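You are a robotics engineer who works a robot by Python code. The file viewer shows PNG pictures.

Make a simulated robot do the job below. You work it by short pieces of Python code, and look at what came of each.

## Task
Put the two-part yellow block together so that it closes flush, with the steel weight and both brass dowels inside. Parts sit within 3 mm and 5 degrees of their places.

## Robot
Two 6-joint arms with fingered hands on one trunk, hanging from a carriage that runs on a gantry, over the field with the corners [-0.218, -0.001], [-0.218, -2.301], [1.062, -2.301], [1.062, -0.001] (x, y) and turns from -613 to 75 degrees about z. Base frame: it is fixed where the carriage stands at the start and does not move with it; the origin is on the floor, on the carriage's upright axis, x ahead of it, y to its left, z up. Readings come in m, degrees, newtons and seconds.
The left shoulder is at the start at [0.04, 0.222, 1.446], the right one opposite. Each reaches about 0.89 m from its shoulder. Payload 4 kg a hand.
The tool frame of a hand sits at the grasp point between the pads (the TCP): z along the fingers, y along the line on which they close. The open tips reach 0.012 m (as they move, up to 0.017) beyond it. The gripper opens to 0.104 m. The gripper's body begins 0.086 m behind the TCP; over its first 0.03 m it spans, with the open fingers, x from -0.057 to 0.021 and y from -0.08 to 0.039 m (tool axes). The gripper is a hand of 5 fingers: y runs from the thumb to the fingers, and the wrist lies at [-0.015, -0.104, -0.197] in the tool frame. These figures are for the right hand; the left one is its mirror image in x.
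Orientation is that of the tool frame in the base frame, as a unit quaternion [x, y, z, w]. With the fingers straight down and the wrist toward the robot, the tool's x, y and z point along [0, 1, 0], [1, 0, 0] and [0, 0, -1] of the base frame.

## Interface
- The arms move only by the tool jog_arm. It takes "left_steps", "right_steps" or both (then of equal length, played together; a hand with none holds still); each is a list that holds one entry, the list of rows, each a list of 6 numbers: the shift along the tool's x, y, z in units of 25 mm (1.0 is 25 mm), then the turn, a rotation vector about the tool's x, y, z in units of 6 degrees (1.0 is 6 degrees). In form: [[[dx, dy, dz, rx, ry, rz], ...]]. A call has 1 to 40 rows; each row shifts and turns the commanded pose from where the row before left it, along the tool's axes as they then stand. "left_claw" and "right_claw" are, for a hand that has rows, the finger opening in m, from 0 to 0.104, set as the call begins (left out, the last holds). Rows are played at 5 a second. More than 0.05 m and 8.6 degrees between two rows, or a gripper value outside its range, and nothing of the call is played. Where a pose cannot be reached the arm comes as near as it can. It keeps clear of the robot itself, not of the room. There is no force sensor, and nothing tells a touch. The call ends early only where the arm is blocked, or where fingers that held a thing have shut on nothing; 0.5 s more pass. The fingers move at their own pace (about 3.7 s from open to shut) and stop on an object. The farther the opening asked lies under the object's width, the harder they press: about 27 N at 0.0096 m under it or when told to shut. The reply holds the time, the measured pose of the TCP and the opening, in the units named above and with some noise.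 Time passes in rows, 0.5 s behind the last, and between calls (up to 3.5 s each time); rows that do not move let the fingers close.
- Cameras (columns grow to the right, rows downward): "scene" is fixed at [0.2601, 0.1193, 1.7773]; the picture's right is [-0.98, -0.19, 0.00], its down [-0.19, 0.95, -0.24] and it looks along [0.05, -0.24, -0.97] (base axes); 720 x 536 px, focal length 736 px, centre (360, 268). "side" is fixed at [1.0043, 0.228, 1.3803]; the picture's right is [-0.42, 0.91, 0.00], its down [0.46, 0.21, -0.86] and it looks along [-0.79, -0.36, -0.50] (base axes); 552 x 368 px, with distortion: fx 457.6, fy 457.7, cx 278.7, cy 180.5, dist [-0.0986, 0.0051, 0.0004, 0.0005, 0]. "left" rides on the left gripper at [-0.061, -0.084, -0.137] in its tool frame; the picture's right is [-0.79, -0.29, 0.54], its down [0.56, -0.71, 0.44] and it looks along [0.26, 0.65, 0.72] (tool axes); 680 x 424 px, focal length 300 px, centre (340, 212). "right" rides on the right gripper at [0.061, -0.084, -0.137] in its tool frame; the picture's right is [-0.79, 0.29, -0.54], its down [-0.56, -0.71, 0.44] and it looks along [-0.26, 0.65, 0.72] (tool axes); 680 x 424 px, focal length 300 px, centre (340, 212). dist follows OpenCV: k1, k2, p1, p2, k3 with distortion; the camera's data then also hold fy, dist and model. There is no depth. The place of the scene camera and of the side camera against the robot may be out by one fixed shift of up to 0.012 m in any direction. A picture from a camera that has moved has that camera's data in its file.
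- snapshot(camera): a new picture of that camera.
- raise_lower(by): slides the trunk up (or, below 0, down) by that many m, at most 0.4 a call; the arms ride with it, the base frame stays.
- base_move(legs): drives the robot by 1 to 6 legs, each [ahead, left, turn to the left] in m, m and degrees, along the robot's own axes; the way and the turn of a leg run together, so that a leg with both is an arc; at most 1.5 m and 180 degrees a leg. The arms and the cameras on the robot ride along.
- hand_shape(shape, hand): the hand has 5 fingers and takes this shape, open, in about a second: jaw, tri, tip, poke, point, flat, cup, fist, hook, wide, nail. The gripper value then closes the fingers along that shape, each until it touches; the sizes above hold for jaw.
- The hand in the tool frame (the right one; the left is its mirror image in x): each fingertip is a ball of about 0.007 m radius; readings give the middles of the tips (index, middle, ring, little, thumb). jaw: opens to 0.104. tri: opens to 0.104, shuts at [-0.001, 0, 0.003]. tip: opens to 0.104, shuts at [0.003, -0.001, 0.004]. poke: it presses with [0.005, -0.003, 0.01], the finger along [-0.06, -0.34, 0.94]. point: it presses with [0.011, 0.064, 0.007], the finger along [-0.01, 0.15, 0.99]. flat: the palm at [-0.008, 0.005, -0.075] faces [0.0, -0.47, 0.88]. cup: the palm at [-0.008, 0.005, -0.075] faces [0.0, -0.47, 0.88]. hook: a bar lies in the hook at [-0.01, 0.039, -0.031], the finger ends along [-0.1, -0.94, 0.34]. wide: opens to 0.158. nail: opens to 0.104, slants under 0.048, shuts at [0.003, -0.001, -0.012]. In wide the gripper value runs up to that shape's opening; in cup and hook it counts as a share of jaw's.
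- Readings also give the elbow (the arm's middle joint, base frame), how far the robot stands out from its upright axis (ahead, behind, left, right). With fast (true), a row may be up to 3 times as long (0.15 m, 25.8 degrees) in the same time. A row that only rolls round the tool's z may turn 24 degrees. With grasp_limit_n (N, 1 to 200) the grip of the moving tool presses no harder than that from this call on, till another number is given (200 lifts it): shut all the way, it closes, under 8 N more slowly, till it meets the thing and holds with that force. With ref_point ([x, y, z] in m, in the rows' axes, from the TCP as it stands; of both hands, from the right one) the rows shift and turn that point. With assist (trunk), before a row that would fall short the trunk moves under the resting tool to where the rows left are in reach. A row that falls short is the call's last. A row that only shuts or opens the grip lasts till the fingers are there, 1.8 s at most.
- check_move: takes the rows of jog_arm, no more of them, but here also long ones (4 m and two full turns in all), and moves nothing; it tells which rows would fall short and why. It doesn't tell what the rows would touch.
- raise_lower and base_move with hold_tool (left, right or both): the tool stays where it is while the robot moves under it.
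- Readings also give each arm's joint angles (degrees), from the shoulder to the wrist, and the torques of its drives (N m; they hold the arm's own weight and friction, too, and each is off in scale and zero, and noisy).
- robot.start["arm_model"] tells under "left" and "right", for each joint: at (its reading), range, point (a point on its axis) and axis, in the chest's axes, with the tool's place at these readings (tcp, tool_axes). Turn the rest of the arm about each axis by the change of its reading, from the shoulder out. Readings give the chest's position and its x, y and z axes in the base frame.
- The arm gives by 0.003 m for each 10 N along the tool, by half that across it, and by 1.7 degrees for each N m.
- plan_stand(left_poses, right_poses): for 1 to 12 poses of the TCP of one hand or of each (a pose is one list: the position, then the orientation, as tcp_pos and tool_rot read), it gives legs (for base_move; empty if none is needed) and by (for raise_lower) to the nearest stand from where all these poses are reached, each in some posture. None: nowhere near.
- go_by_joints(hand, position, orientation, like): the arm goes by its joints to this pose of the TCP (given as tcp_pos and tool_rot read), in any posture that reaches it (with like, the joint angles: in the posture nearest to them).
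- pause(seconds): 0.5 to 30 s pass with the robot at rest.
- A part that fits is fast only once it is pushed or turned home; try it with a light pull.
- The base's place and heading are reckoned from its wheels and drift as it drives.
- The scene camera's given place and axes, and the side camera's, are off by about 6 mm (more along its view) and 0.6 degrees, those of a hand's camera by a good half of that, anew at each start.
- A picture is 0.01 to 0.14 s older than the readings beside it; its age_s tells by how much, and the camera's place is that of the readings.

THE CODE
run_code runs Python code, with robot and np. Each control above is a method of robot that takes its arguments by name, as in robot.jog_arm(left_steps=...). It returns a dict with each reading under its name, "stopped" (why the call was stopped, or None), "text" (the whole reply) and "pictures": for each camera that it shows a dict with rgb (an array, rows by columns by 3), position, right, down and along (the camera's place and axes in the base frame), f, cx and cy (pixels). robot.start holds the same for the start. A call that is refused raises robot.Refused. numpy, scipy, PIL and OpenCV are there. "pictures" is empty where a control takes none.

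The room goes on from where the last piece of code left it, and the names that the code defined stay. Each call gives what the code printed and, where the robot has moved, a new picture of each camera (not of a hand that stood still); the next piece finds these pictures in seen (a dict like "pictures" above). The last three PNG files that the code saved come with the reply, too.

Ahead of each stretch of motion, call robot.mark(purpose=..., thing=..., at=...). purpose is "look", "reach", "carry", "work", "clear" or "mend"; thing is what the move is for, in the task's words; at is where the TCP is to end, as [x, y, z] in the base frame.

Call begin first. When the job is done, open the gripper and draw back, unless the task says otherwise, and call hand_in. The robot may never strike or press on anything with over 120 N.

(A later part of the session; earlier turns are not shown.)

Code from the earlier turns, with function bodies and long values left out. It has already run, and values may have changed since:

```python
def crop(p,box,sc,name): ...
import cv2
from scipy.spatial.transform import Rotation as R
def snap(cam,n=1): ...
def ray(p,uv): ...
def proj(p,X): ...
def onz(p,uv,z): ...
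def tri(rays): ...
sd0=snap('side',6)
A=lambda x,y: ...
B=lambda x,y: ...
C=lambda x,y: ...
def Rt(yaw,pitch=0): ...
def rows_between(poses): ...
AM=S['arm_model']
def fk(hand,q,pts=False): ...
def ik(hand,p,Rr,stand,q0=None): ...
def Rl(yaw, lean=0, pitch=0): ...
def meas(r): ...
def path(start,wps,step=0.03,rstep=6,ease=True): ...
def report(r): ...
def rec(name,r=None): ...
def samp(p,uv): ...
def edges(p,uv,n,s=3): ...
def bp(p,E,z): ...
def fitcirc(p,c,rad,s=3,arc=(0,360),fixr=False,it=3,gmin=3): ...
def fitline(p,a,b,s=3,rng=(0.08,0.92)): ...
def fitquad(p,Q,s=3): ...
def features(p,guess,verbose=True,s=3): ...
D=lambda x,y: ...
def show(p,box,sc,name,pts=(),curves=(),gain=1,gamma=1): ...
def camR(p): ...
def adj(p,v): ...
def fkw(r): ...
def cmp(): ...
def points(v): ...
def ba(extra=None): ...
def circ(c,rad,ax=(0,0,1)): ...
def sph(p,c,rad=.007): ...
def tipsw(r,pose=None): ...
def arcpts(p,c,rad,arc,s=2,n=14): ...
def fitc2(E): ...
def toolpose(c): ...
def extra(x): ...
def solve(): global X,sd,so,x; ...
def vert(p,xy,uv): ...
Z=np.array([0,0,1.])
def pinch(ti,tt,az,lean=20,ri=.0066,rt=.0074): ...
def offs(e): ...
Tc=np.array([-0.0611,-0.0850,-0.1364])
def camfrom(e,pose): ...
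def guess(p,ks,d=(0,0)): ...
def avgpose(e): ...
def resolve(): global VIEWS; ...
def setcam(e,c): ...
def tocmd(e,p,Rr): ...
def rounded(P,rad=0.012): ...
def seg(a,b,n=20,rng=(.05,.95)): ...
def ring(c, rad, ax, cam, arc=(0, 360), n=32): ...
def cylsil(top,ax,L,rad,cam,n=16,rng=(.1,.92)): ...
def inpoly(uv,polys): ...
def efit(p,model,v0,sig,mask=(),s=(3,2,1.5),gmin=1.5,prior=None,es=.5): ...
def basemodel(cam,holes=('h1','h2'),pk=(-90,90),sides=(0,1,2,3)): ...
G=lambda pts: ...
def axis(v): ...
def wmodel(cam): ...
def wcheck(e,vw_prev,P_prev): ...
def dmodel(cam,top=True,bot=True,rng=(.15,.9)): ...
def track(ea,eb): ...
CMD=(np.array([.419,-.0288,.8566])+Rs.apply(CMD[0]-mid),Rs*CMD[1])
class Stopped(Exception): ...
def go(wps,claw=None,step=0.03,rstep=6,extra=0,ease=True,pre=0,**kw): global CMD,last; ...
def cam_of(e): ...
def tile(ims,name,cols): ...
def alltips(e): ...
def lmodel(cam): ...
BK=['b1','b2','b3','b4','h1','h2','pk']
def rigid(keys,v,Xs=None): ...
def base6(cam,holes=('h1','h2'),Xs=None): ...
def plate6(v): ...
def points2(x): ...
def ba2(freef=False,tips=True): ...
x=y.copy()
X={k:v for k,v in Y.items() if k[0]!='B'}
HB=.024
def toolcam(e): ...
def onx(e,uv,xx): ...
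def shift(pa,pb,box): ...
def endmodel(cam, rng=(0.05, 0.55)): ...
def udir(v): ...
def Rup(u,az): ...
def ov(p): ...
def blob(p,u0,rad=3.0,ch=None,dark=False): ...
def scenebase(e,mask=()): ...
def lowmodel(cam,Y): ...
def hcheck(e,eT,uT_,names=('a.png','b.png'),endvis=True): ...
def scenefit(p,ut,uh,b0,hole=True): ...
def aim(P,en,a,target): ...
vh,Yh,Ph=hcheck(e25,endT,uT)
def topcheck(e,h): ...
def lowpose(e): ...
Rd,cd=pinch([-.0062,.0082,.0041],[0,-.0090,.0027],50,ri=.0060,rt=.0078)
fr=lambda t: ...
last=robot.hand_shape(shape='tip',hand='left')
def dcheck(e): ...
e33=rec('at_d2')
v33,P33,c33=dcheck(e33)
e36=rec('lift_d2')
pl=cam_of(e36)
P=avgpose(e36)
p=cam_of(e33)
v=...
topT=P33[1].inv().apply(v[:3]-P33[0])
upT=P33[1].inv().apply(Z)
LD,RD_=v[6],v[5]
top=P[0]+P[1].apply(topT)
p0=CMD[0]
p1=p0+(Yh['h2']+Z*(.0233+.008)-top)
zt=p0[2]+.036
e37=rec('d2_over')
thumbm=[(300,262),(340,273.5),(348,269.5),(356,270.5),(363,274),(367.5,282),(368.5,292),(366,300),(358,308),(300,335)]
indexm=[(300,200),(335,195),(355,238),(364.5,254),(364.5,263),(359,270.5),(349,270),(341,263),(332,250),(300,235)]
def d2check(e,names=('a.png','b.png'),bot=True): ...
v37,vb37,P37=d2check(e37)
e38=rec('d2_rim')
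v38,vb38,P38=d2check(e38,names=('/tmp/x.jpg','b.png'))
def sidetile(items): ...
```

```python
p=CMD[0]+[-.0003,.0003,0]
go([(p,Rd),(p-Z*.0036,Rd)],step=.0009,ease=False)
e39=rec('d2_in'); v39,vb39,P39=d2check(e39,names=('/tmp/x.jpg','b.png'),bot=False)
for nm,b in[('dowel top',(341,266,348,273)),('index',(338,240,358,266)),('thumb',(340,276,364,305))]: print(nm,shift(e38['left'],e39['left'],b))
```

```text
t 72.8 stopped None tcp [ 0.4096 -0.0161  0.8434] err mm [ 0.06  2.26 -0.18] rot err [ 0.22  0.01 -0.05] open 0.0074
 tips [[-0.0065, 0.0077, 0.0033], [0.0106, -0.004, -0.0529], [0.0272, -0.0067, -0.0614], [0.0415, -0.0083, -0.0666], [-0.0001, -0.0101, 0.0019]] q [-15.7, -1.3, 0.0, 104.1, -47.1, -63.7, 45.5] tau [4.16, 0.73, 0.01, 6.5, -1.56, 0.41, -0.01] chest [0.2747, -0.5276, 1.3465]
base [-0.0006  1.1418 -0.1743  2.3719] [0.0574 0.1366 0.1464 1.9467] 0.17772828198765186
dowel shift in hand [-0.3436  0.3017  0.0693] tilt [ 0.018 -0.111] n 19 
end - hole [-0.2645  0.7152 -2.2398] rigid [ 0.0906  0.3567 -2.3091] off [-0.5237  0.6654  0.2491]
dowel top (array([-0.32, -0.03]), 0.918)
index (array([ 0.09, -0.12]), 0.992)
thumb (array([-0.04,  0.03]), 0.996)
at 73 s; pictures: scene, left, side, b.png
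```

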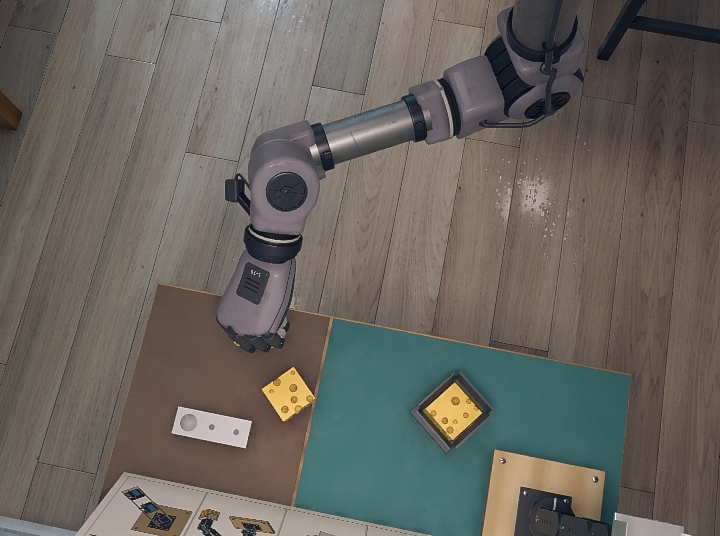

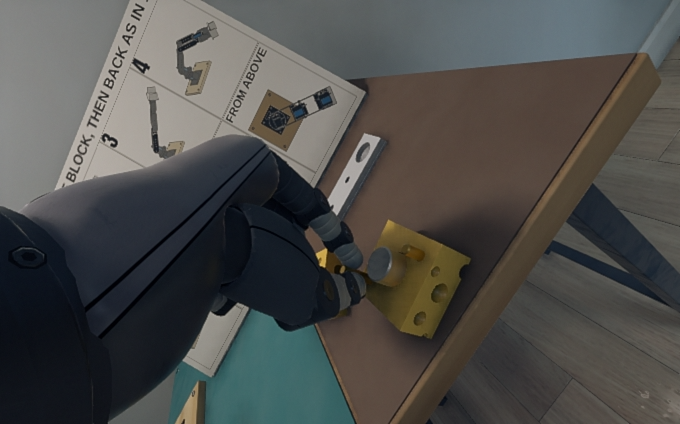

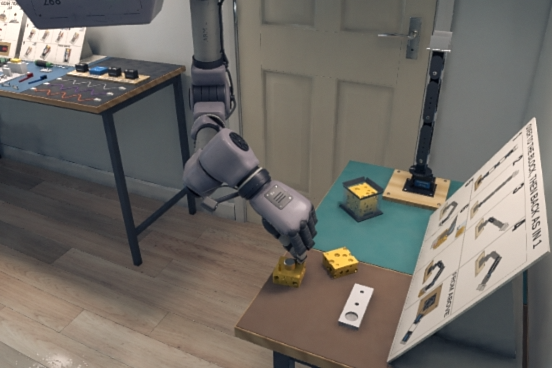

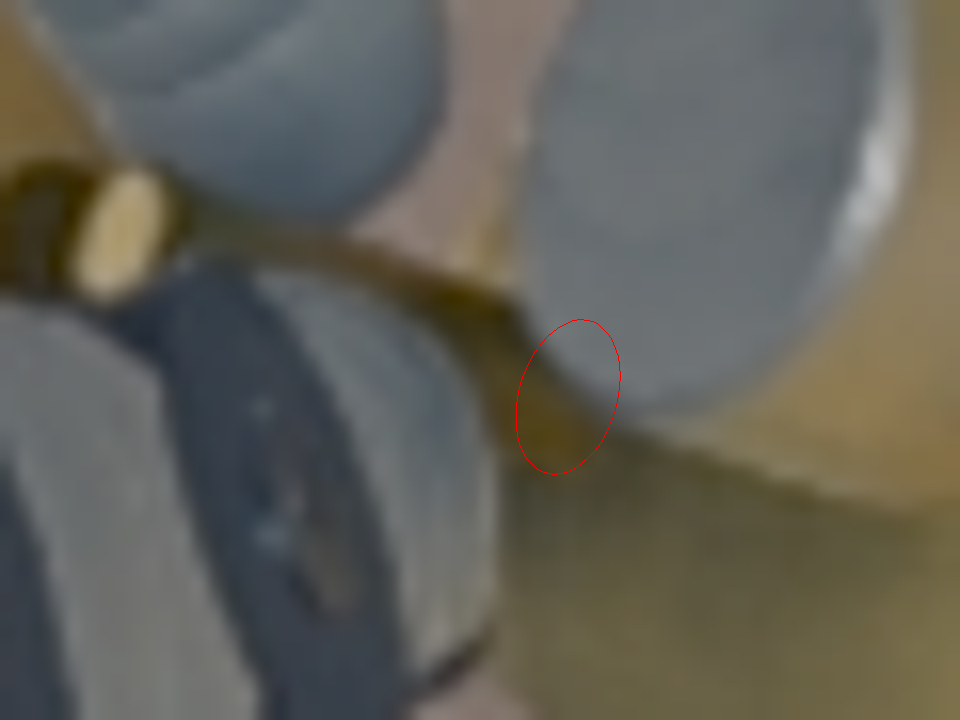

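```python
go([(CMD[0]+[0,-.0002,-.004],Rd)],step=.0012,ease=False)
e40=rec('d2_in6'); s_=shift(e39['left'],e40['left'],(339,265,347,274)); print(s_)
show(e40['left'],(335,255,395,300),12,'/tmp/t0.jpg',gamma=.6)
if np.hypot(*s_[0])<1.2:
    robot.mark(purpose='clear',thing='second brass dowel',at=[float(v) for v in CMD[0]+Z*.03])
    try: go([],claw=0.017,extra=1)
    except Stopped as s: print(s)
e41=rec('d2_released'); pl=cam_of(e41)
show(pl,(335,255,395,300),12,'/tmp/t1.jpg',curves=[proj(pl,circ(Yh['h2']+vb39[:3]+Z*h,.0028)) for h in(0,.0116)],gamma=.6); tile(['/tmp/t0.jpg','/tmp/t1.jpg'],'a.png',2)
```

```text
t 73.9 stopped None tcp [ 0.4089 -0.0174  0.8388] err mm [-0.64  1.16 -0.78] rot err [ 0.22  0.01 -0.05] open 0.0074
 tips [[-0.0065, 0.0077, 0.0033], [0.0106, -0.004, -0.0529], [0.0272, -0.0067, -0.0614], [0.0415, -0.0083, -0.0666], [-0.0001, -0.0101, 0.0019]] q [-15.7, -1.3, 0.0, 103.4, -47.4, -63.2, 46.1] tau [3.35, 0.69, -0.15, 6.47, -1.51, 0.43, 0.01] chest [0.2747, -0.5276, 1.3465]
(array([-0.22, -0.  ]), 0.969)
t 75.2 stopped None tcp [ 0.409  -0.0172  0.8392] err mm [-0.54  1.36 -0.38] rot err [ 0.22  0.01 -0.05] open 0.0183
 tips [[-0.0074, 0.0142, 0.0038], [0.0101, -0.0048, -0.0476], [0.0257, -0.0069, -0.0562], [0.0426, -0.0094, -0.0635], [-0.0004, -0.0153, 0.0034]] q [-15.7, -1.3, 0.0, 103.5, -47.4, -63.2, 46.1] tau [4.04, 0.18, -0.42, 6.66, -1.31, 0.18, -0.11] chest [0.2747, -0.5276, 1.3465]
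at 75 s; pictures: scene, left, side, a.png
```

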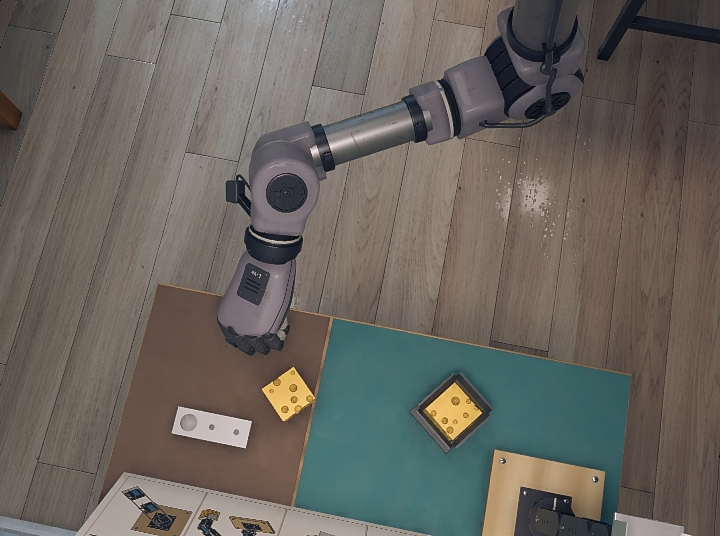

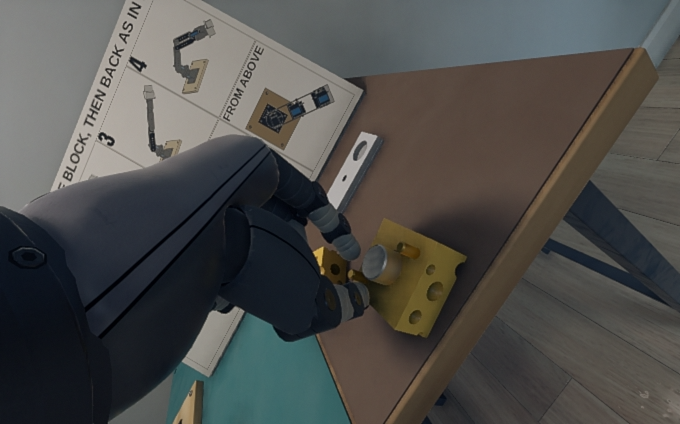

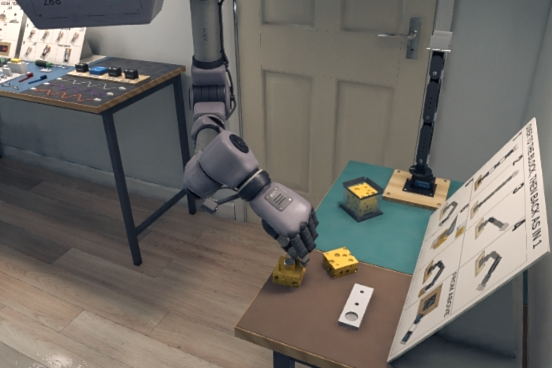

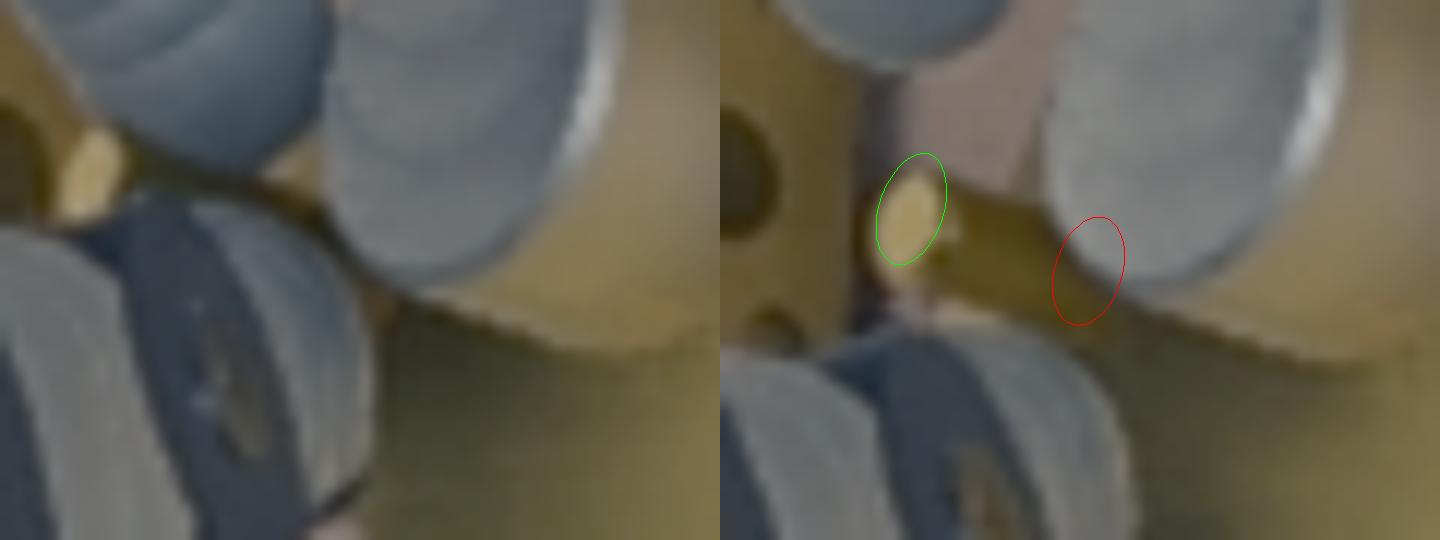

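```python
yawT=np.degrees(x[9]); Rg=Rl(yawT,0); cg=np.array([.0003,-.0008,.0035])
gl=X['t']-Z*.011-Rg.apply(cg); print(gl)
robot.mark(purpose='reach',thing='upper half of the yellow block',at=[float(v) for v in gl])
p0=CMD[0]; hov=gl+Z*.055
wps=[(p0+Z*.018,Rd),(p0+[-.006,.008,.03],Rd*R.from_rotvec((Rd.inv()*Rg).as_rotvec()*.15)),(hov,Rg)]
try: go(wps,claw=0.068,step=.018,rstep=6)
except Stopped as s:
    print(s)
    if 'held thing' in str(s): go(wps[1:],step=.018,rstep=6)
last=robot.hand_shape(shape='tri',hand='left'); report(last)
e42=rec('over_lid'); pl=cam_of(e42)
show(pl,(300,180,640,424),3,'a.png',proj(pl,np.array([X[k] for k in['t1','t2','t3','t4']]+[Yh[k]+Z*.0117 for k in('h1','h2','pk')])),gamma=.7)
```

```text
[0.3651 0.0478 0.8172]
t 77.3 stopped None tcp [0.3652 0.0484 0.8707] err mm [ 0.12  0.64 -1.53] rot err [ 0.02 -0.26  0.02] open 0.0676
 tips [[-0.009, 0.0406, 0.0035], [0.0105, -0.0045, -0.0472], [0.0257, -0.0071, -0.0549], [0.0418, -0.0095, -0.0626], [-0.0003, -0.0419, 0.0033]] q [-31.4, 46.3, 0.0, 116.1, 11.2, -50.2, 49.5] tau [3.05, 7.86, -0.39, 4.85, -1.37, 0.44, -0.03] chest [0.2749, -0.5278, 1.3465]
t 78.2 stopped None tcp [0.3652 0.0488 0.8709] err mm [ 0.12  1.04 -1.33] rot err [ 0.06 -0.15  0.07] open 0.0922
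 tips [[-0.0113, 0.0583, 0.0029], [0.0099, 0.054, 0.0034], [0.0257, -0.0071, -0.0549], [0.0418, -0.0095, -0.0626], [-0.0001, -0.0587, 0.0001]] q [-31.3, 46.2, 0.0, 116.1, 11.0, -50.3, 49.5] tau [2.22, 8.29, 0.15, 4.8, -1.34, 0.46, -0.03] chest [0.2747, -0.5276, 1.3465]
at 80 s; pictures: scene, left, side, a.png
```

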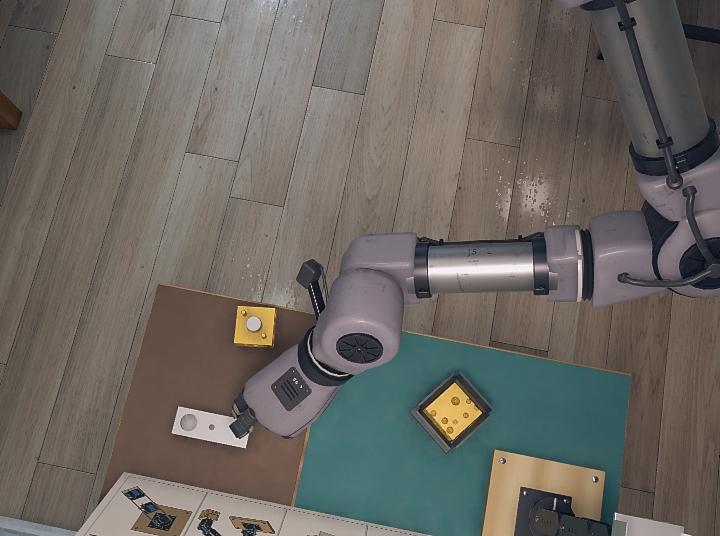

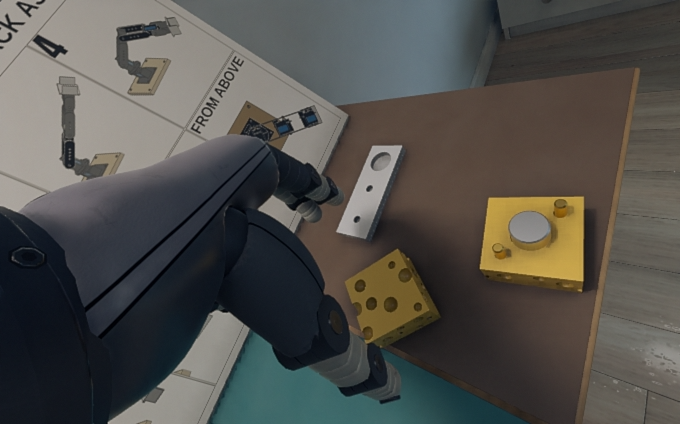

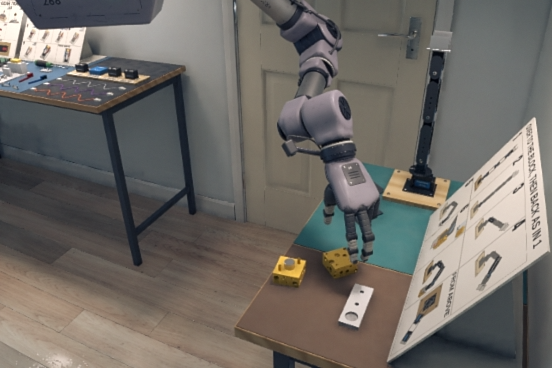

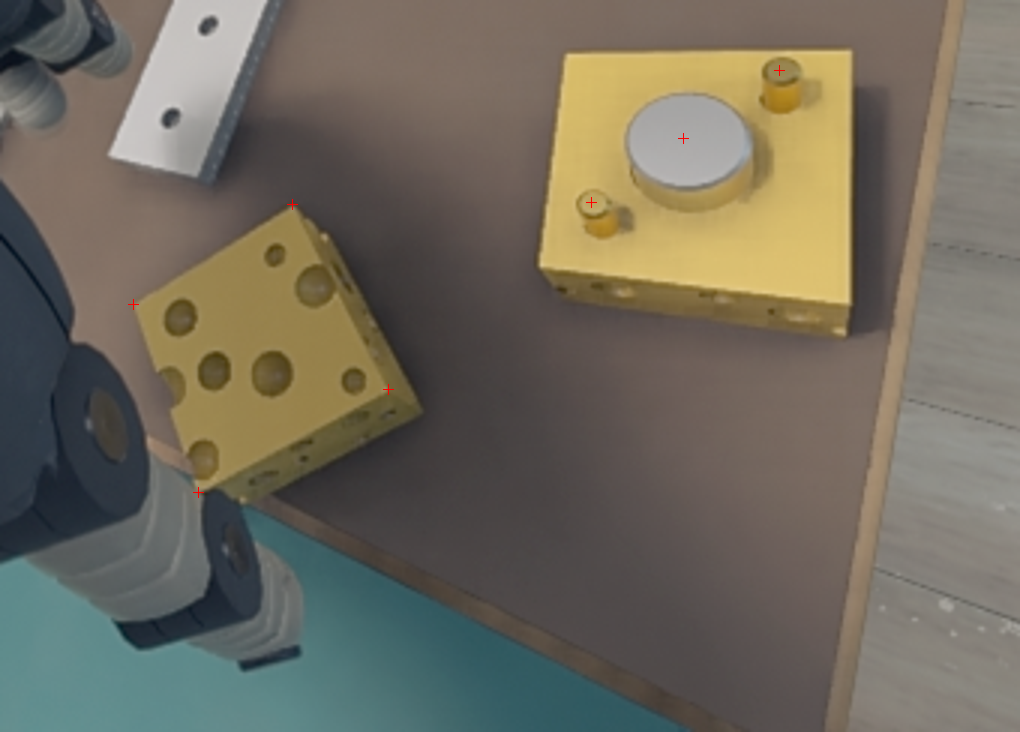

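```python
TK=['t1','t2','t3','t4']; SZ=x[2]
LC=np.array([(-1,-1),(-1,1),(1,1),(1,-1)])*SZ/2
def lidpts(c,Rr):
    top=[c+Rr.apply([a,b,0]) for a,b in LC]; bot=[t-Rr.apply(Z)*HB for t in top]; return top,bot
RL0=R.from_euler('z',yawT,degrees=True)
def lidmodel(c0,R0,which):
    def m(v):
        t,b=lidpts(c0+v[:3],R.from_rotvec(v[3:6])*R0); V={'t%d'%(i+1):t[i] for i in range(4)}; V.update({'u%d'%(i+1):b[i] for i in range(4)})
        return [seg(V[w[:2]],V[w[2:]],30 if w[0]==w[2] else 15) for w in which]
    return m
print('base in scene',scenebase(e42)[0]*1000); Yh=scenebase(e42)[1]
v,s_,E,r_,c=efit(pl,lidmodel(X['t'],RL0,['t1t2','t2t3','t3t4','t4t1','u1u2','u4u1']),[0]*6,[.002,.002,.0005,.002,.002,.02]); print(v*1000,r_)
P=avgpose(e42); OFF=P[0]-CMD[0]; print(OFF)
go([(gl+v[:3]-OFF,Rg)],claw=0.062,step=.009)
e43=rec('at_lid'); pl=cam_of(e43); P=avgpose(e43)
cv_=[proj(pl,m[0]) for m in lidmodel(X['t'],RL0,['t1t2','t2t3','t3t4','t4t1','u1u2','u4u1','t4u4','t1u1'])(np.zeros(6))]
show(pl,(270,190,450,390),5,'a.png',curves=cv_+[sph(pl,t) for t in [alltips(e43)[i] for i in(0,1,4)]],gamma=.6)
print([RL0.inv().apply(alltips(e43)[i]-X['t']) for i in(0,1,4)])
```

```text
base in scene [ -0.0102   0.128    2.3797 999.2485   3.1274]
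[-0.2648 -0.2823  0.1895 -0.5475  0.0703 -0.3858] 0.09515903940553347
[-0.0002  0.0007  0.0004]
t 83.6 stopped None tcp [0.3641 0.0489 0.817 ] err mm [-0.95  2.13  0.01] rot err [ 0.17 -0.19  0.07] open 0.0617
 tips [[-0.0097, 0.0373, 0.0037], [0.0107, 0.0379, 0.0044], [0.0256, -0.008, -0.0554], [0.0418, -0.0095, -0.0626], [0.0005, -0.0385, 0.0027]] q [-26.3, 35.3, 0.0, 106.8, 9.2, -46.1, 38.9] tau [1.97, 7.94, 0.0, 5.36, -1.18, 0.53, 0.0] chest [0.2746, -0.5275, 1.3465]
[array([ 0.0384, -0.0087, -0.0106]), array([ 0.0389,  0.0117, -0.0113]), array([-0.0375,  0.0013, -0.0099])]
at 84 s; pictures: scene, left, side, a.png
```

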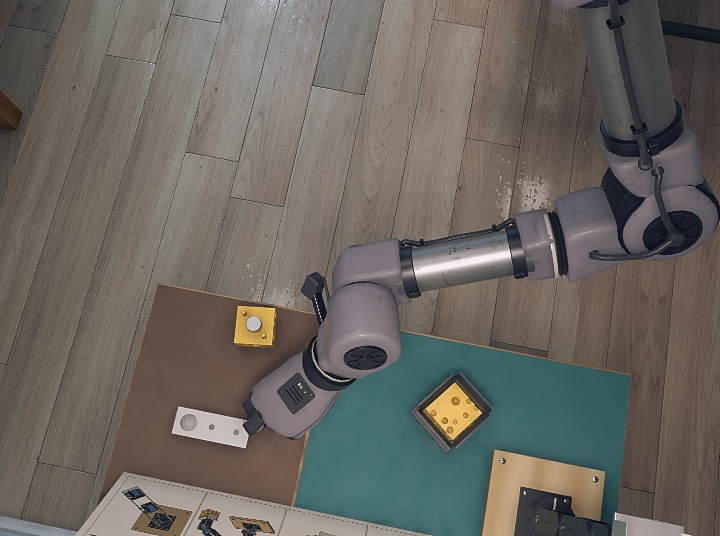

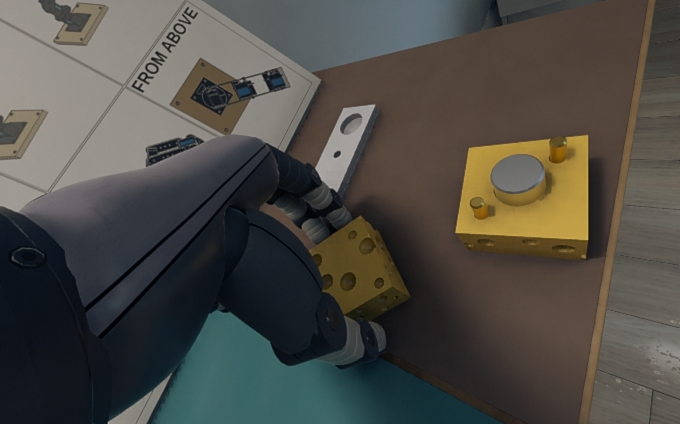

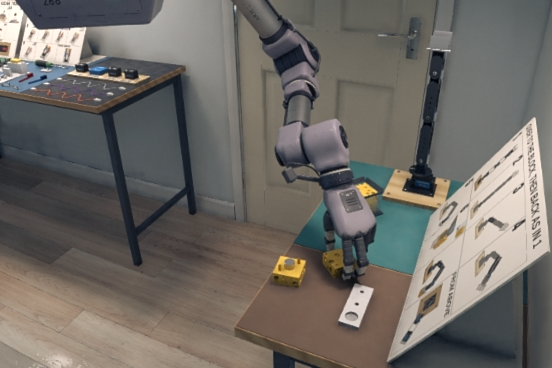

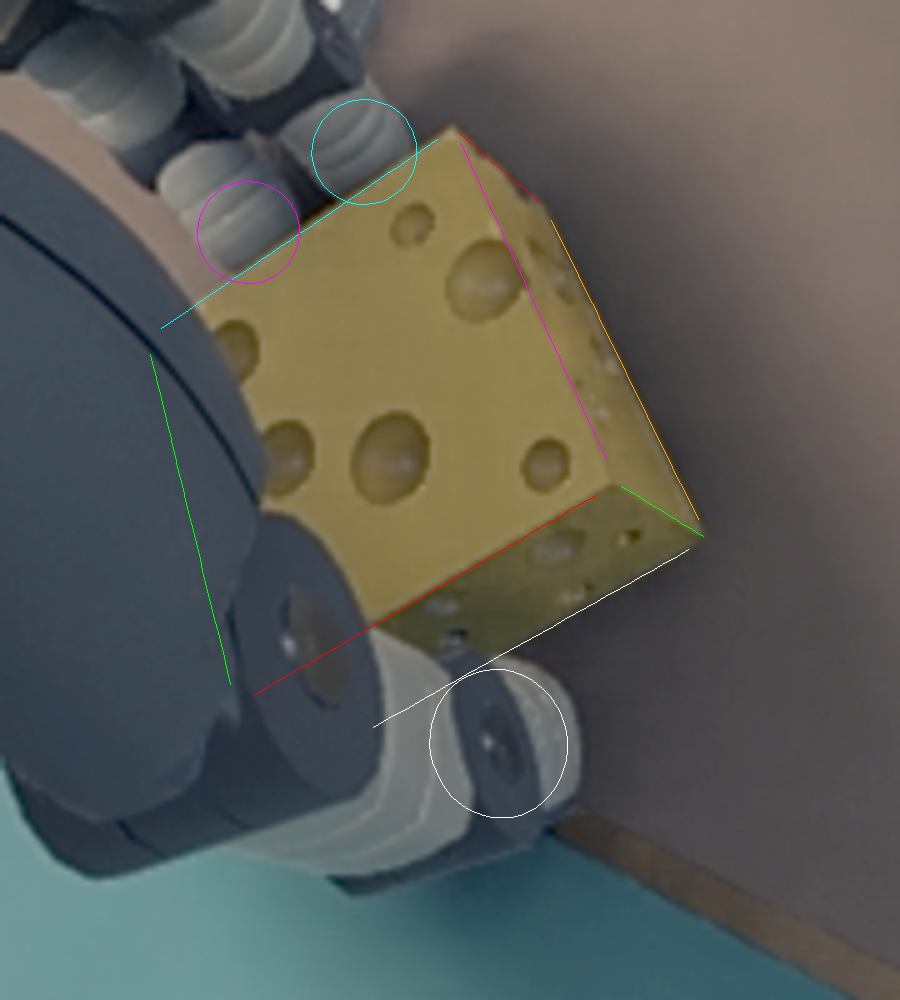

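```python
go([],claw=0.0,extra=1,grasp_limit_n=12)
e44=rec('grip_lid'); pl=cam_of(e44); P=avgpose(e44)
show(pl,(270,190,450,390),5,'a.png',curves=cv_+[sph(pl,t) for t in [alltips(e44)[i] for i in(0,1,4)]],gamma=.6)
st=(0.2747,-0.5276,29,1.3465); q0=np.array(last['left_joint angles'])
sidepos=adj(sd0,x[32:38])['position']
for pos in([.43,.02,.94],[.46,.01,.93]):
  for az,ang in[(20,62),(35,64),(47,66),(60,70)]:
    ax=np.array([np.sin(np.radians(az)),-np.cos(np.radians(az)),0]); Rs_=R.from_rotvec(ax*np.radians(ang))*Rg
    d=sidepos-pos; d/=np.linalg.norm(d); q=q0; mn=99; Q=[]
    for p_,R_ in path(CMD,[(CMD[0]+Z*.045,Rg),(np.array(pos),Rs_)],.03,8)[1:]:
        q,er,mg=ik('left',p_,R_,st,q); mn=min(mn,mg); Q.append(q)
    Q=np.array(Q); print(pos,az,ang,'view',round(np.degrees(np.arcsin(d@Rs_.apply(Z)))),'q',q.round(0),'margin',round(mn),'min|q6|',abs(Q[:,5]).min().round(),'max step',abs(np.diff(Q,axis=0)).max().round(),'wrist',(pos+Rs_.apply([.015,-.104,-.197])).round(3),'cam',(pos+Rs_.apply(Tc)).round(3))
```

```text
t 85.3 stopped None tcp [0.3641 0.0487 0.8171] err mm [-0.95  1.93  0.11] rot err [ 0.06 -0.15  0.07] open 0.0425
 tips [[-0.0077, 0.0284, 0.0038], [0.0097, 0.0278, 0.0027], [0.0262, -0.0068, -0.0608], [0.0427, -0.0092, -0.0669], [0.0012, -0.0298, 0.0024]] q [-26.3, 35.3, 0.0, 106.8, 9.2, -46.1, 38.9] tau [2.43, 6.83, -0.02, 5.42, -1.21, 0.58, -0.07] chest [0.2747, -0.5276, 1.3465]
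[0.43, 0.02, 0.94] 20 62 view 26 q [ -35.   40.    0.   98. -111.  -34.  172.] margin 0 min|q6| 18.0 max step 40.0 wrist [ 0.234 -0.087  0.944] cam [ 0.327 -0.116  0.961]
[0.43, 0.02, 0.94] 35 64 view 27 q [ -32.   35.    0.   92. -124.  -43.  172.] margin 0 min|q6| 22.0 max step 30.0 wrist [ 0.251 -0.113  0.932] cam [ 0.348 -0.131  0.936]
[0.43, 0.02, 0.94] 47 66 view 25 q [ -30.   30.    0.   92. -125.  -46.  157.] margin 15 min|q6| 26.0 max step 25.0 wrist [ 0.267 -0.132  0.925] cam [ 0.366 -0.138  0.917]
[0.43, 0.02, 0.94] 60 70 view 22 q [ -28.   25.    0.   90. -126.  -49.  140.] margin 29 min|q6| 29.0 max step 21.0 wrist [ 0.287 -0.15   0.916] cam [ 0.384 -0.14   0.896]
[0.46, 0.01, 0.93] 20 62 view 25 q [ -30.   34.    0.   97. -116.  -30.  172.] margin 0 min|q6| 17.0 max step 41.0 wrist [ 0.264 -0.097  0.934] cam [ 0.357 -0.126  0.951]
[0.46, 0.01, 0.93] 35 64 view 25 q [ -28.   30.    0.   90. -130.  -40.  172.] margin 0 min|q6| 21.0 max step 30.0 wrist [ 0.281 -0.123  0.922] cam [ 0.378 -0.141  0.926]
[0.46, 0.01, 0.93] 47 66 view 24 q [ -26.   25.    0.   90. -129.  -43.  156.] margin 16 min|q6| 24.0 max step 25.0 wrist [ 0.297 -0.142  0.915] cam [ 0.396 -0.148  0.907]
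[0.46, 0.01, 0.93] 60 70 view 22 q [ -24.   20.    0.   88. -130.  -47.  140.] margin 29 min|q6| 28.0 max step 22.0 wrist [ 0.317 -0.16   0.906] cam [ 0.414 -0.15   0.886]
at 85 s; pictures: scene, left, side, a.png
```

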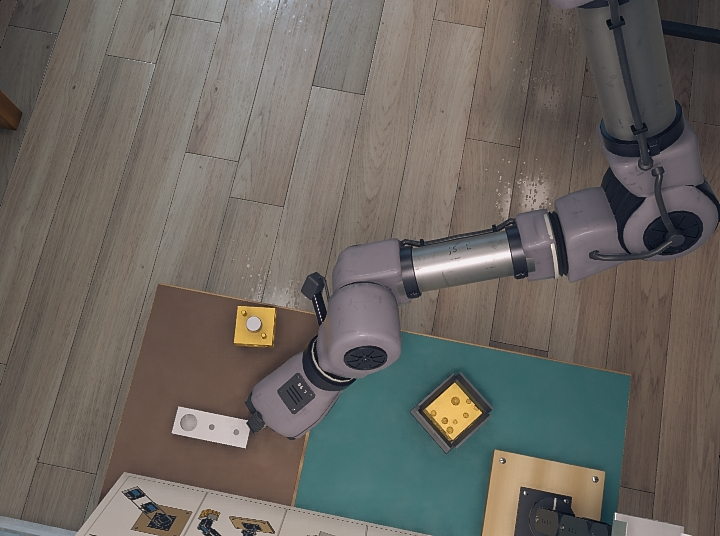

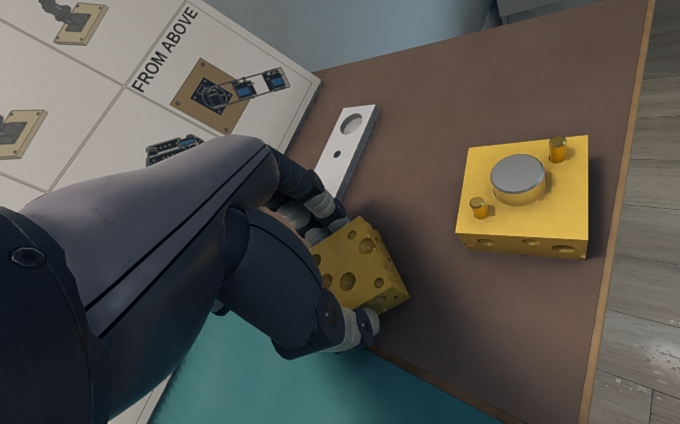

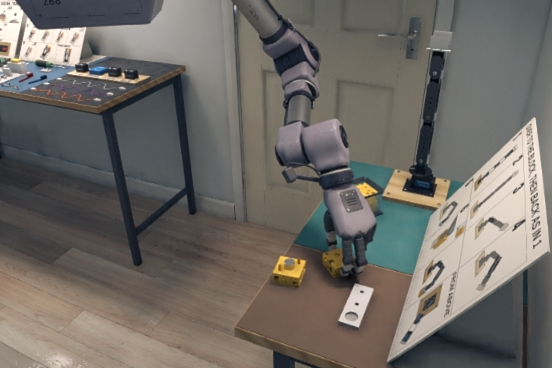

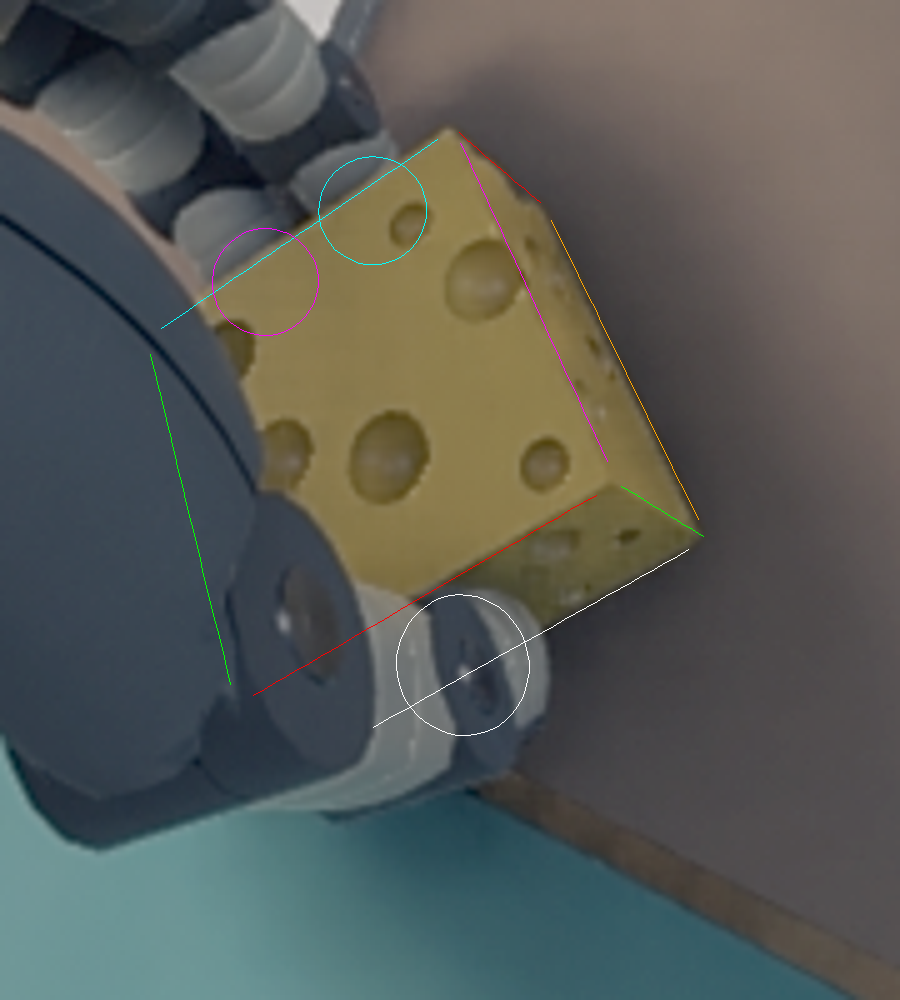

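```python
from scipy.optimize import minimize
Rst=R.from_euler('z',29,degrees=True); cpos=np.array([st[0],st[1],st[3]]); idx=[0,1,3,4,5,6]
def wfk(v):
    q=np.zeros(7);q[idx]=v;a,b=fk('left',q); return Rst.apply(a)+cpos,Rst*b
def cons(v):
    p,Rr=wfk(v); d=sidepos-p; d/=np.linalg.norm(d)
    return np.r_[d@Rr.apply(Z)-np.sin(np.radians(24)),(p-[.36,-.01,.92])*5,([.50,.08,1.03]-p)*5,(-v[4]-22)/50,(p+Rr.apply([.015,-.104,-.197]))[2]-.92,(p+Rr.apply(Tc))[2]-.9]
W=np.array([2,2,2,1,1,1])
for s0 in(q0[idx],np.array([-26,25,90,-100,-43,130.]),np.array([-26,25,100,90,-43,-50.])):
    so_=minimize(lambda v:np.sum((W*(v-q0[idx]))**2)/1e4,s0,constraints={'type':'ineq','fun':cons},method='SLSQP',bounds=[(a+12,b-12) for a,b in np.array(AM['left']['range'])[idx]],options={'maxiter':300,'ftol':1e-9})
    p_,R_=wfk(so_.x); print(so_.fun,so_.x.round(0),p_,np.degrees((R_*Rg.inv()).as_rotvec()).round(),proj(sd0,p_),'wrist',p_+R_.apply([.015,-.104,-.197]))
    q=q0;Q=[]
    for a_,b_ in path(CMD,[(CMD[0]+Z*.04,Rg),(p_,R_)],.03,7)[1:]:
        q,er,mg=ik('left',a_,b_,st,q);Q.append(q)
    Q=np.array(Q);print('   min|q6|',abs(Q[:,5]).min(),'max step',abs(np.diff(Q,axis=0)).max(),Q[-1].round())
    if s0 is not None: globals().setdefault('CAND',[]).append((so_.fun,p_,R_))
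```

```text
0.541002696255449 [-25.  33. 112.  38. -22. 101.] [ 0.5  -0.01  0.92] [-61. -54.  46.] [[275.1558 255.3038]] wrist [ 0.2932 -0.0316  1.0015]
   min|q6| 21.999999983414803 max step 4.38040759217764 [-25.  33.   0. 112.  38. -22. 101.]
0.8010023855326839 [-25.  26. 126. -19. -39. 113.] [0.5    0.0059 1.03  ] [-19. -58.  35.] [[284.9663 198.1919]] wrist [ 0.3197 -0.0997  1.1087]
   min|q6| 37.55127000081726 max step 9.045383590315708 [-25.  26.   0. 126. -19. -39. 113.]
0.5410026964843521 [-25.  33. 112.  38. -22. 101.] [ 0.5  -0.01  0.92] [-61. -54.  46.] [[275.1558 255.3038]] wrist [ 0.2932 -0.0316  1.0015]
   min|q6| 21.999999983453275 max step 4.380400009186516 [-25.  33.   0. 112.  38. -22. 101.]
at 85 s; pictures: none, as the robot has not moved
```

```python
LW=['t1t2','t3t4','t4t1','u1u2','u4u1','t4u4','t1u1']
H=lambda pts:[(270+a/5,190+b/5) for a,b in pts]
thumbL=H([(-200,100),(0,120),(130,210),(215,320),(270,440),(280,490),(340,520),(375,580),(440,580),(510,580),(560,630),(560,720),(510,790),(300,830),(-200,900)])
v,s_,E,r_,c=efit(pl,lidmodel(X['t'],RL0,LW),[0]*6,[.002,.002,.0003,.003,.003,.02],[thumbL]); print(v*1000,r_)
lidT=(P[1].inv().apply(X['t']+v[:3]-P[0]),P[1].inv()*R.from_rotvec(v[3:6])*RL0); print(lidT[0])
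_,pS,RS=CAND[0]; pS=np.array([.495,.005,.922])
robot.mark(purpose='look',thing='dowel holes under the upper half',at=[float(v) for v in pS])
p0=CMD[0]; fr=lambda t:Rg*R.from_rotvec((Rg.inv()*RS).as_rotvec()*t)
wps=[(p0+Z*.03,Rg),(p0+[.008,-.002,.055],fr(.06)),(pS,RS)]
ck=robot.check_move(left_steps=[rows_between(path(CMD,wps,.02,7))])['text']; print(ck)
if ck.startswith('every'): go(wps,step=.02,rstep=7)
e45=rec('show'); e45['side']=snap('side',12); P=avgpose(e45); pd=adj(e45['side'],x[32:38])
cL,RL=P[0]+P[1].apply(lidT[0]),P[1]*lidT[1]; t_,b_=lidpts(cL,RL); u=proj(pd,np.mean(b_,0))[0].astype(int)
print({i+1:proj(pd,b_[i])[0] for i in range(4)},u-30)
show(pd,(u[0]-30,u[1]-30,u[0]+30,u[1]+30),11,'/tmp/t0.jpg',gamma=.6)
show(pd,(u[0]-30,u[1]-30,u[0]+30,u[1]+30),11,'/tmp/t1.jpg',curves=[proj(pd,np.array([b_[0],b_[2]])),proj(pd,np.array([b_[1],b_[3]])),proj(pd,np.array(b_+b_[:1]))],gamma=.6); tile(['/tmp/t0.jpg','/tmp/t1.jpg'],'a.png',2)
```

```text
[-0.0257  0.4149  0.2986  2.2785  1.2016 -1.9194] 0.10676382281856617
[-0.0004 -0.0006 -0.0074]
every row is in reach
left fingertips at the last pose, as now bent (base frame): [[0.507, 0.032, 0.913], [0.5, 0.024, 0.898], [0.428, 0.011, 0.916], [0.417, 0.004, 0.905], [0.491, -0.019, 0.938]]
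t 89.7 stopped None tcp [0.4947 0.0056 0.921 ] err mm [-0.3  0.6 -1. ] rot err [ 0.21 -0.04  0.02] open 0.0422
 tips [[-0.0077, 0.0284, 0.0038], [0.0099, 0.0277, 0.0039], [0.0265, -0.0053, -0.0652], [0.0431, -0.008, -0.0706], [0.0012, -0.0298, 0.0024]] q [-25.3, 36.4, 0.0, 110.3, 40.9, -20.1, 101.4] tau [3.24, 7.43, -0.18, 6.03, -1.04, 0.92, -0.09] chest [0.2747, -0.5277, 1.3465]
{1: array([279.2437, 240.8708]), 2: array([271.6099, 251.4216]), 3: array([292.0736, 274.4993]), 4: array([301.0679, 265.2554])} [255 228]
at 90 s; pictures: scene, left, side, a.png
```

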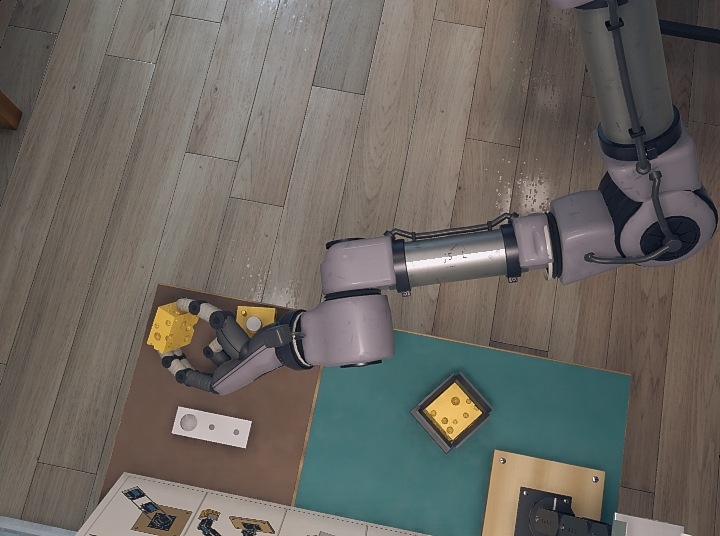

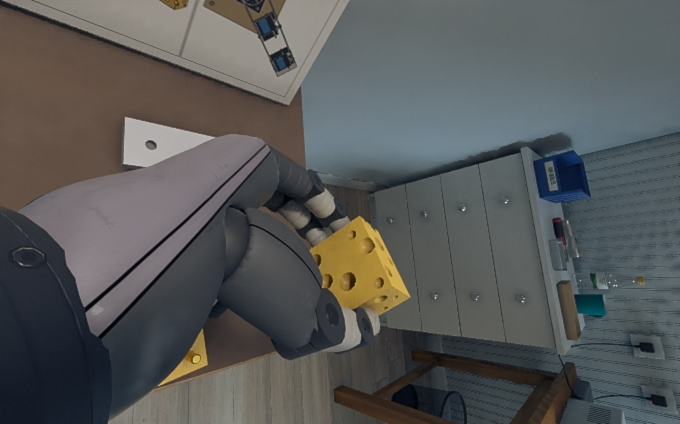

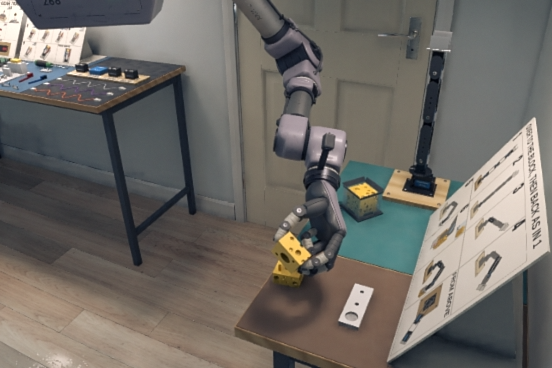

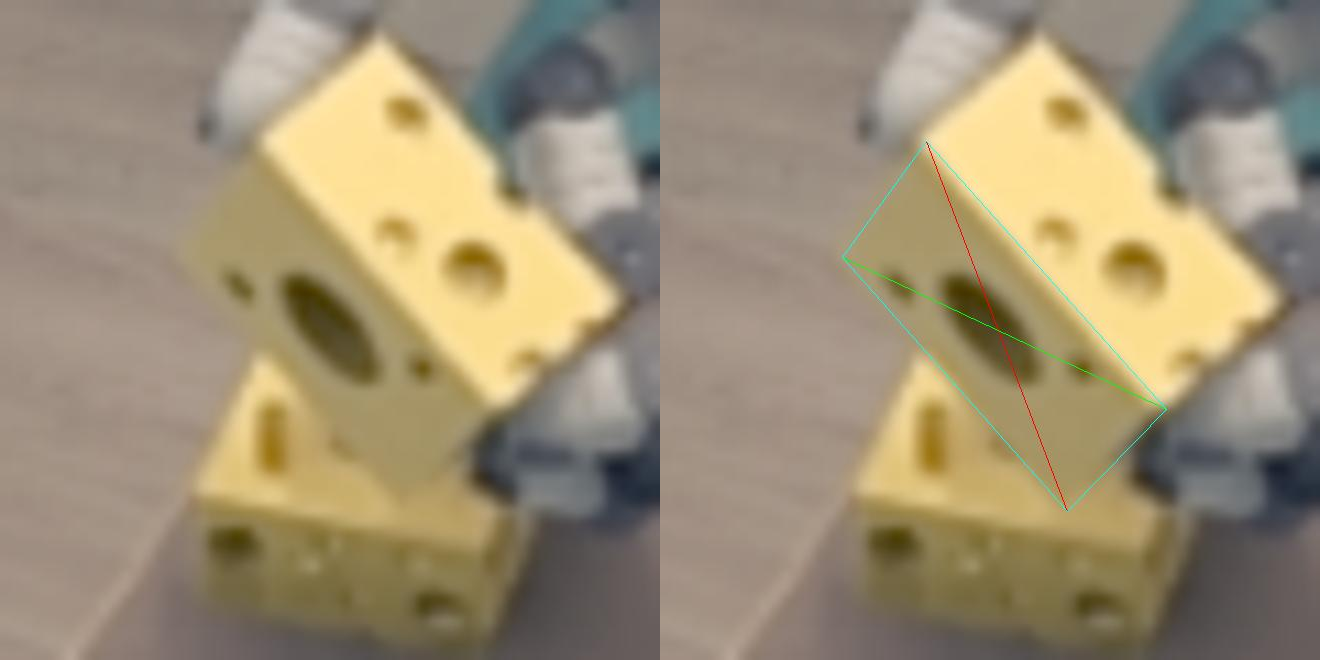

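```python
yawB=np.degrees(np.arctan2(*(Yh['b1']-Yh['b2'])[[1,0]])); RB=R.from_euler('z',yawB,degrees=True); print(yawB)
def lidtarget(gap):
    Rr=RB*lidT[1].inv(); return Yh['pk']+Z*(HB+gap)-Rr.apply(lidT[0]),Rr
pt,Rp=lidtarget(.02)
robot.mark(purpose='carry',thing='upper half of the yellow block',at=[float(v) for v in lidtarget(0)[0]])
OFF=np.array([-.0004,.0008,0]); fr=lambda t:RS*R.from_rotvec((RS.inv()*Rp).as_rotvec()*t)
wps=[(pt-OFF+[.005,.002,.02],fr(.92)),(pt-OFF+Z*.008,Rp),(pt-OFF,Rp)]
ps=path(CMD,wps,.02,7)
print([round(min(b[2] for b in lidpts(p_+R_.apply(lidT[0]),R_*lidT[1])[1]),3) for p_,R_ in ps])
print([round((p_+R_.apply([.058,.02,-.05]))[2],3) for p_,R_ in ps])
ck=robot.check_move(left_steps=[rows_between(ps)])['text']; print(ck)
if ck.startswith('every'): go(wps,step=.02,rstep=7)
e46=rec('lid_over'); pl=cam_of(e46); P=avgpose(e46)
def bedges(which):
    def m(v):
        Y,up=rigid(BK,v,Yh); V={k:Y[k] for k in BK[:4]}; V.update({'c%d'%i:Y['b%d'%i]-up*HB for i in(1,2,3,4)})
        return [seg(V[w[:2]],V[w[2:]],30 if w[0]==w[2] else 15) for w in which]
    return m
cL,RL=P[0]+P[1].apply(lidT[0]),P[1]*lidT[1]
show(pl,(300,200,470,370),6,'a.png',curves=[proj(pl,m[0]) for m in lidmodel(cL,RL,LW)(np.zeros(6))+bedges(['b1b2','b2b3','c1c2','c2c3','b1c1','b2c2','b3c3','b4b1'])(np.zeros(6))],gamma=.6)
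show(e46['side'],(260,225,330,295),14,'b.png',gamma=.7)
```

```text
7.482180136703958
[np.float64(0.886), np.float64(0.885), np.float64(0.884), np.float64(0.882), np.float64(0.881), np.float64(0.879), np.float64(0.878), np.float64(0.876), np.float64(0.874), np.float64(0.873), np.float64(0.871), np.float64(0.87), np.float64(0.869), np.float64(0.868), np.float64(0.867), np.float64(0.865), np.float64(0.864), np.float64(0.863), np.float64(0.862), np.float64(0.862), np.float64(0.86), np.float64(0.856), np.float64(0.853), np.float64(0.845)]
[np.float64(0.873), np.float64(0.873), np.float64(0.874), np.float64(0.874), np.float64(0.875), np.float64(0.877), np.float64(0.878), np.float64(0.881), np.float64(0.884), np.float64(0.887), np.float64(0.891), np.float64(0.895), np.float64(0.899), np.float64(0.903), np.float64(0.908), np.float64(0.911), np.float64(0.915), np.float64(0.918), np.float64(0.921), np.float64(0.923), np.float64(0.923), np.float64(0.921), np.float64(0.919), np.float64(0.911)]
every row is in reach
left fingertips at the last pose, as now bent (base frame): [[0.455, -0.033, 0.858], [0.453, -0.015, 0.858], [0.418, -0.002, 0.926], [0.412, 0.013, 0.931], [0.397, -0.032, 0.858]]
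t 94.7 stopped None tcp [ 0.4269 -0.0298  0.8611] err mm [-0.06 -0.02 -0.27] rot err [-0.06 -0.08 -0.02] open 0.0422
 tips [[-0.0077, 0.0284, 0.0038], [0.0099, 0.0277, 0.0039], [0.0265, -0.0053, -0.0652], [0.0431, -0.008, -0.0706], [0.0012, -0.0298, 0.0024]] q [-22.5, 37.1, 0.0, 118.9, 37.5, -54.3, -5.5] tau [3.35, 6.9, -0.1, 5.87, -0.96, 0.83, 0.02] chest [0.2747, -0.5276, 1.3465]
at 95 s; pictures: scene, left, side, a.png, b.png
```

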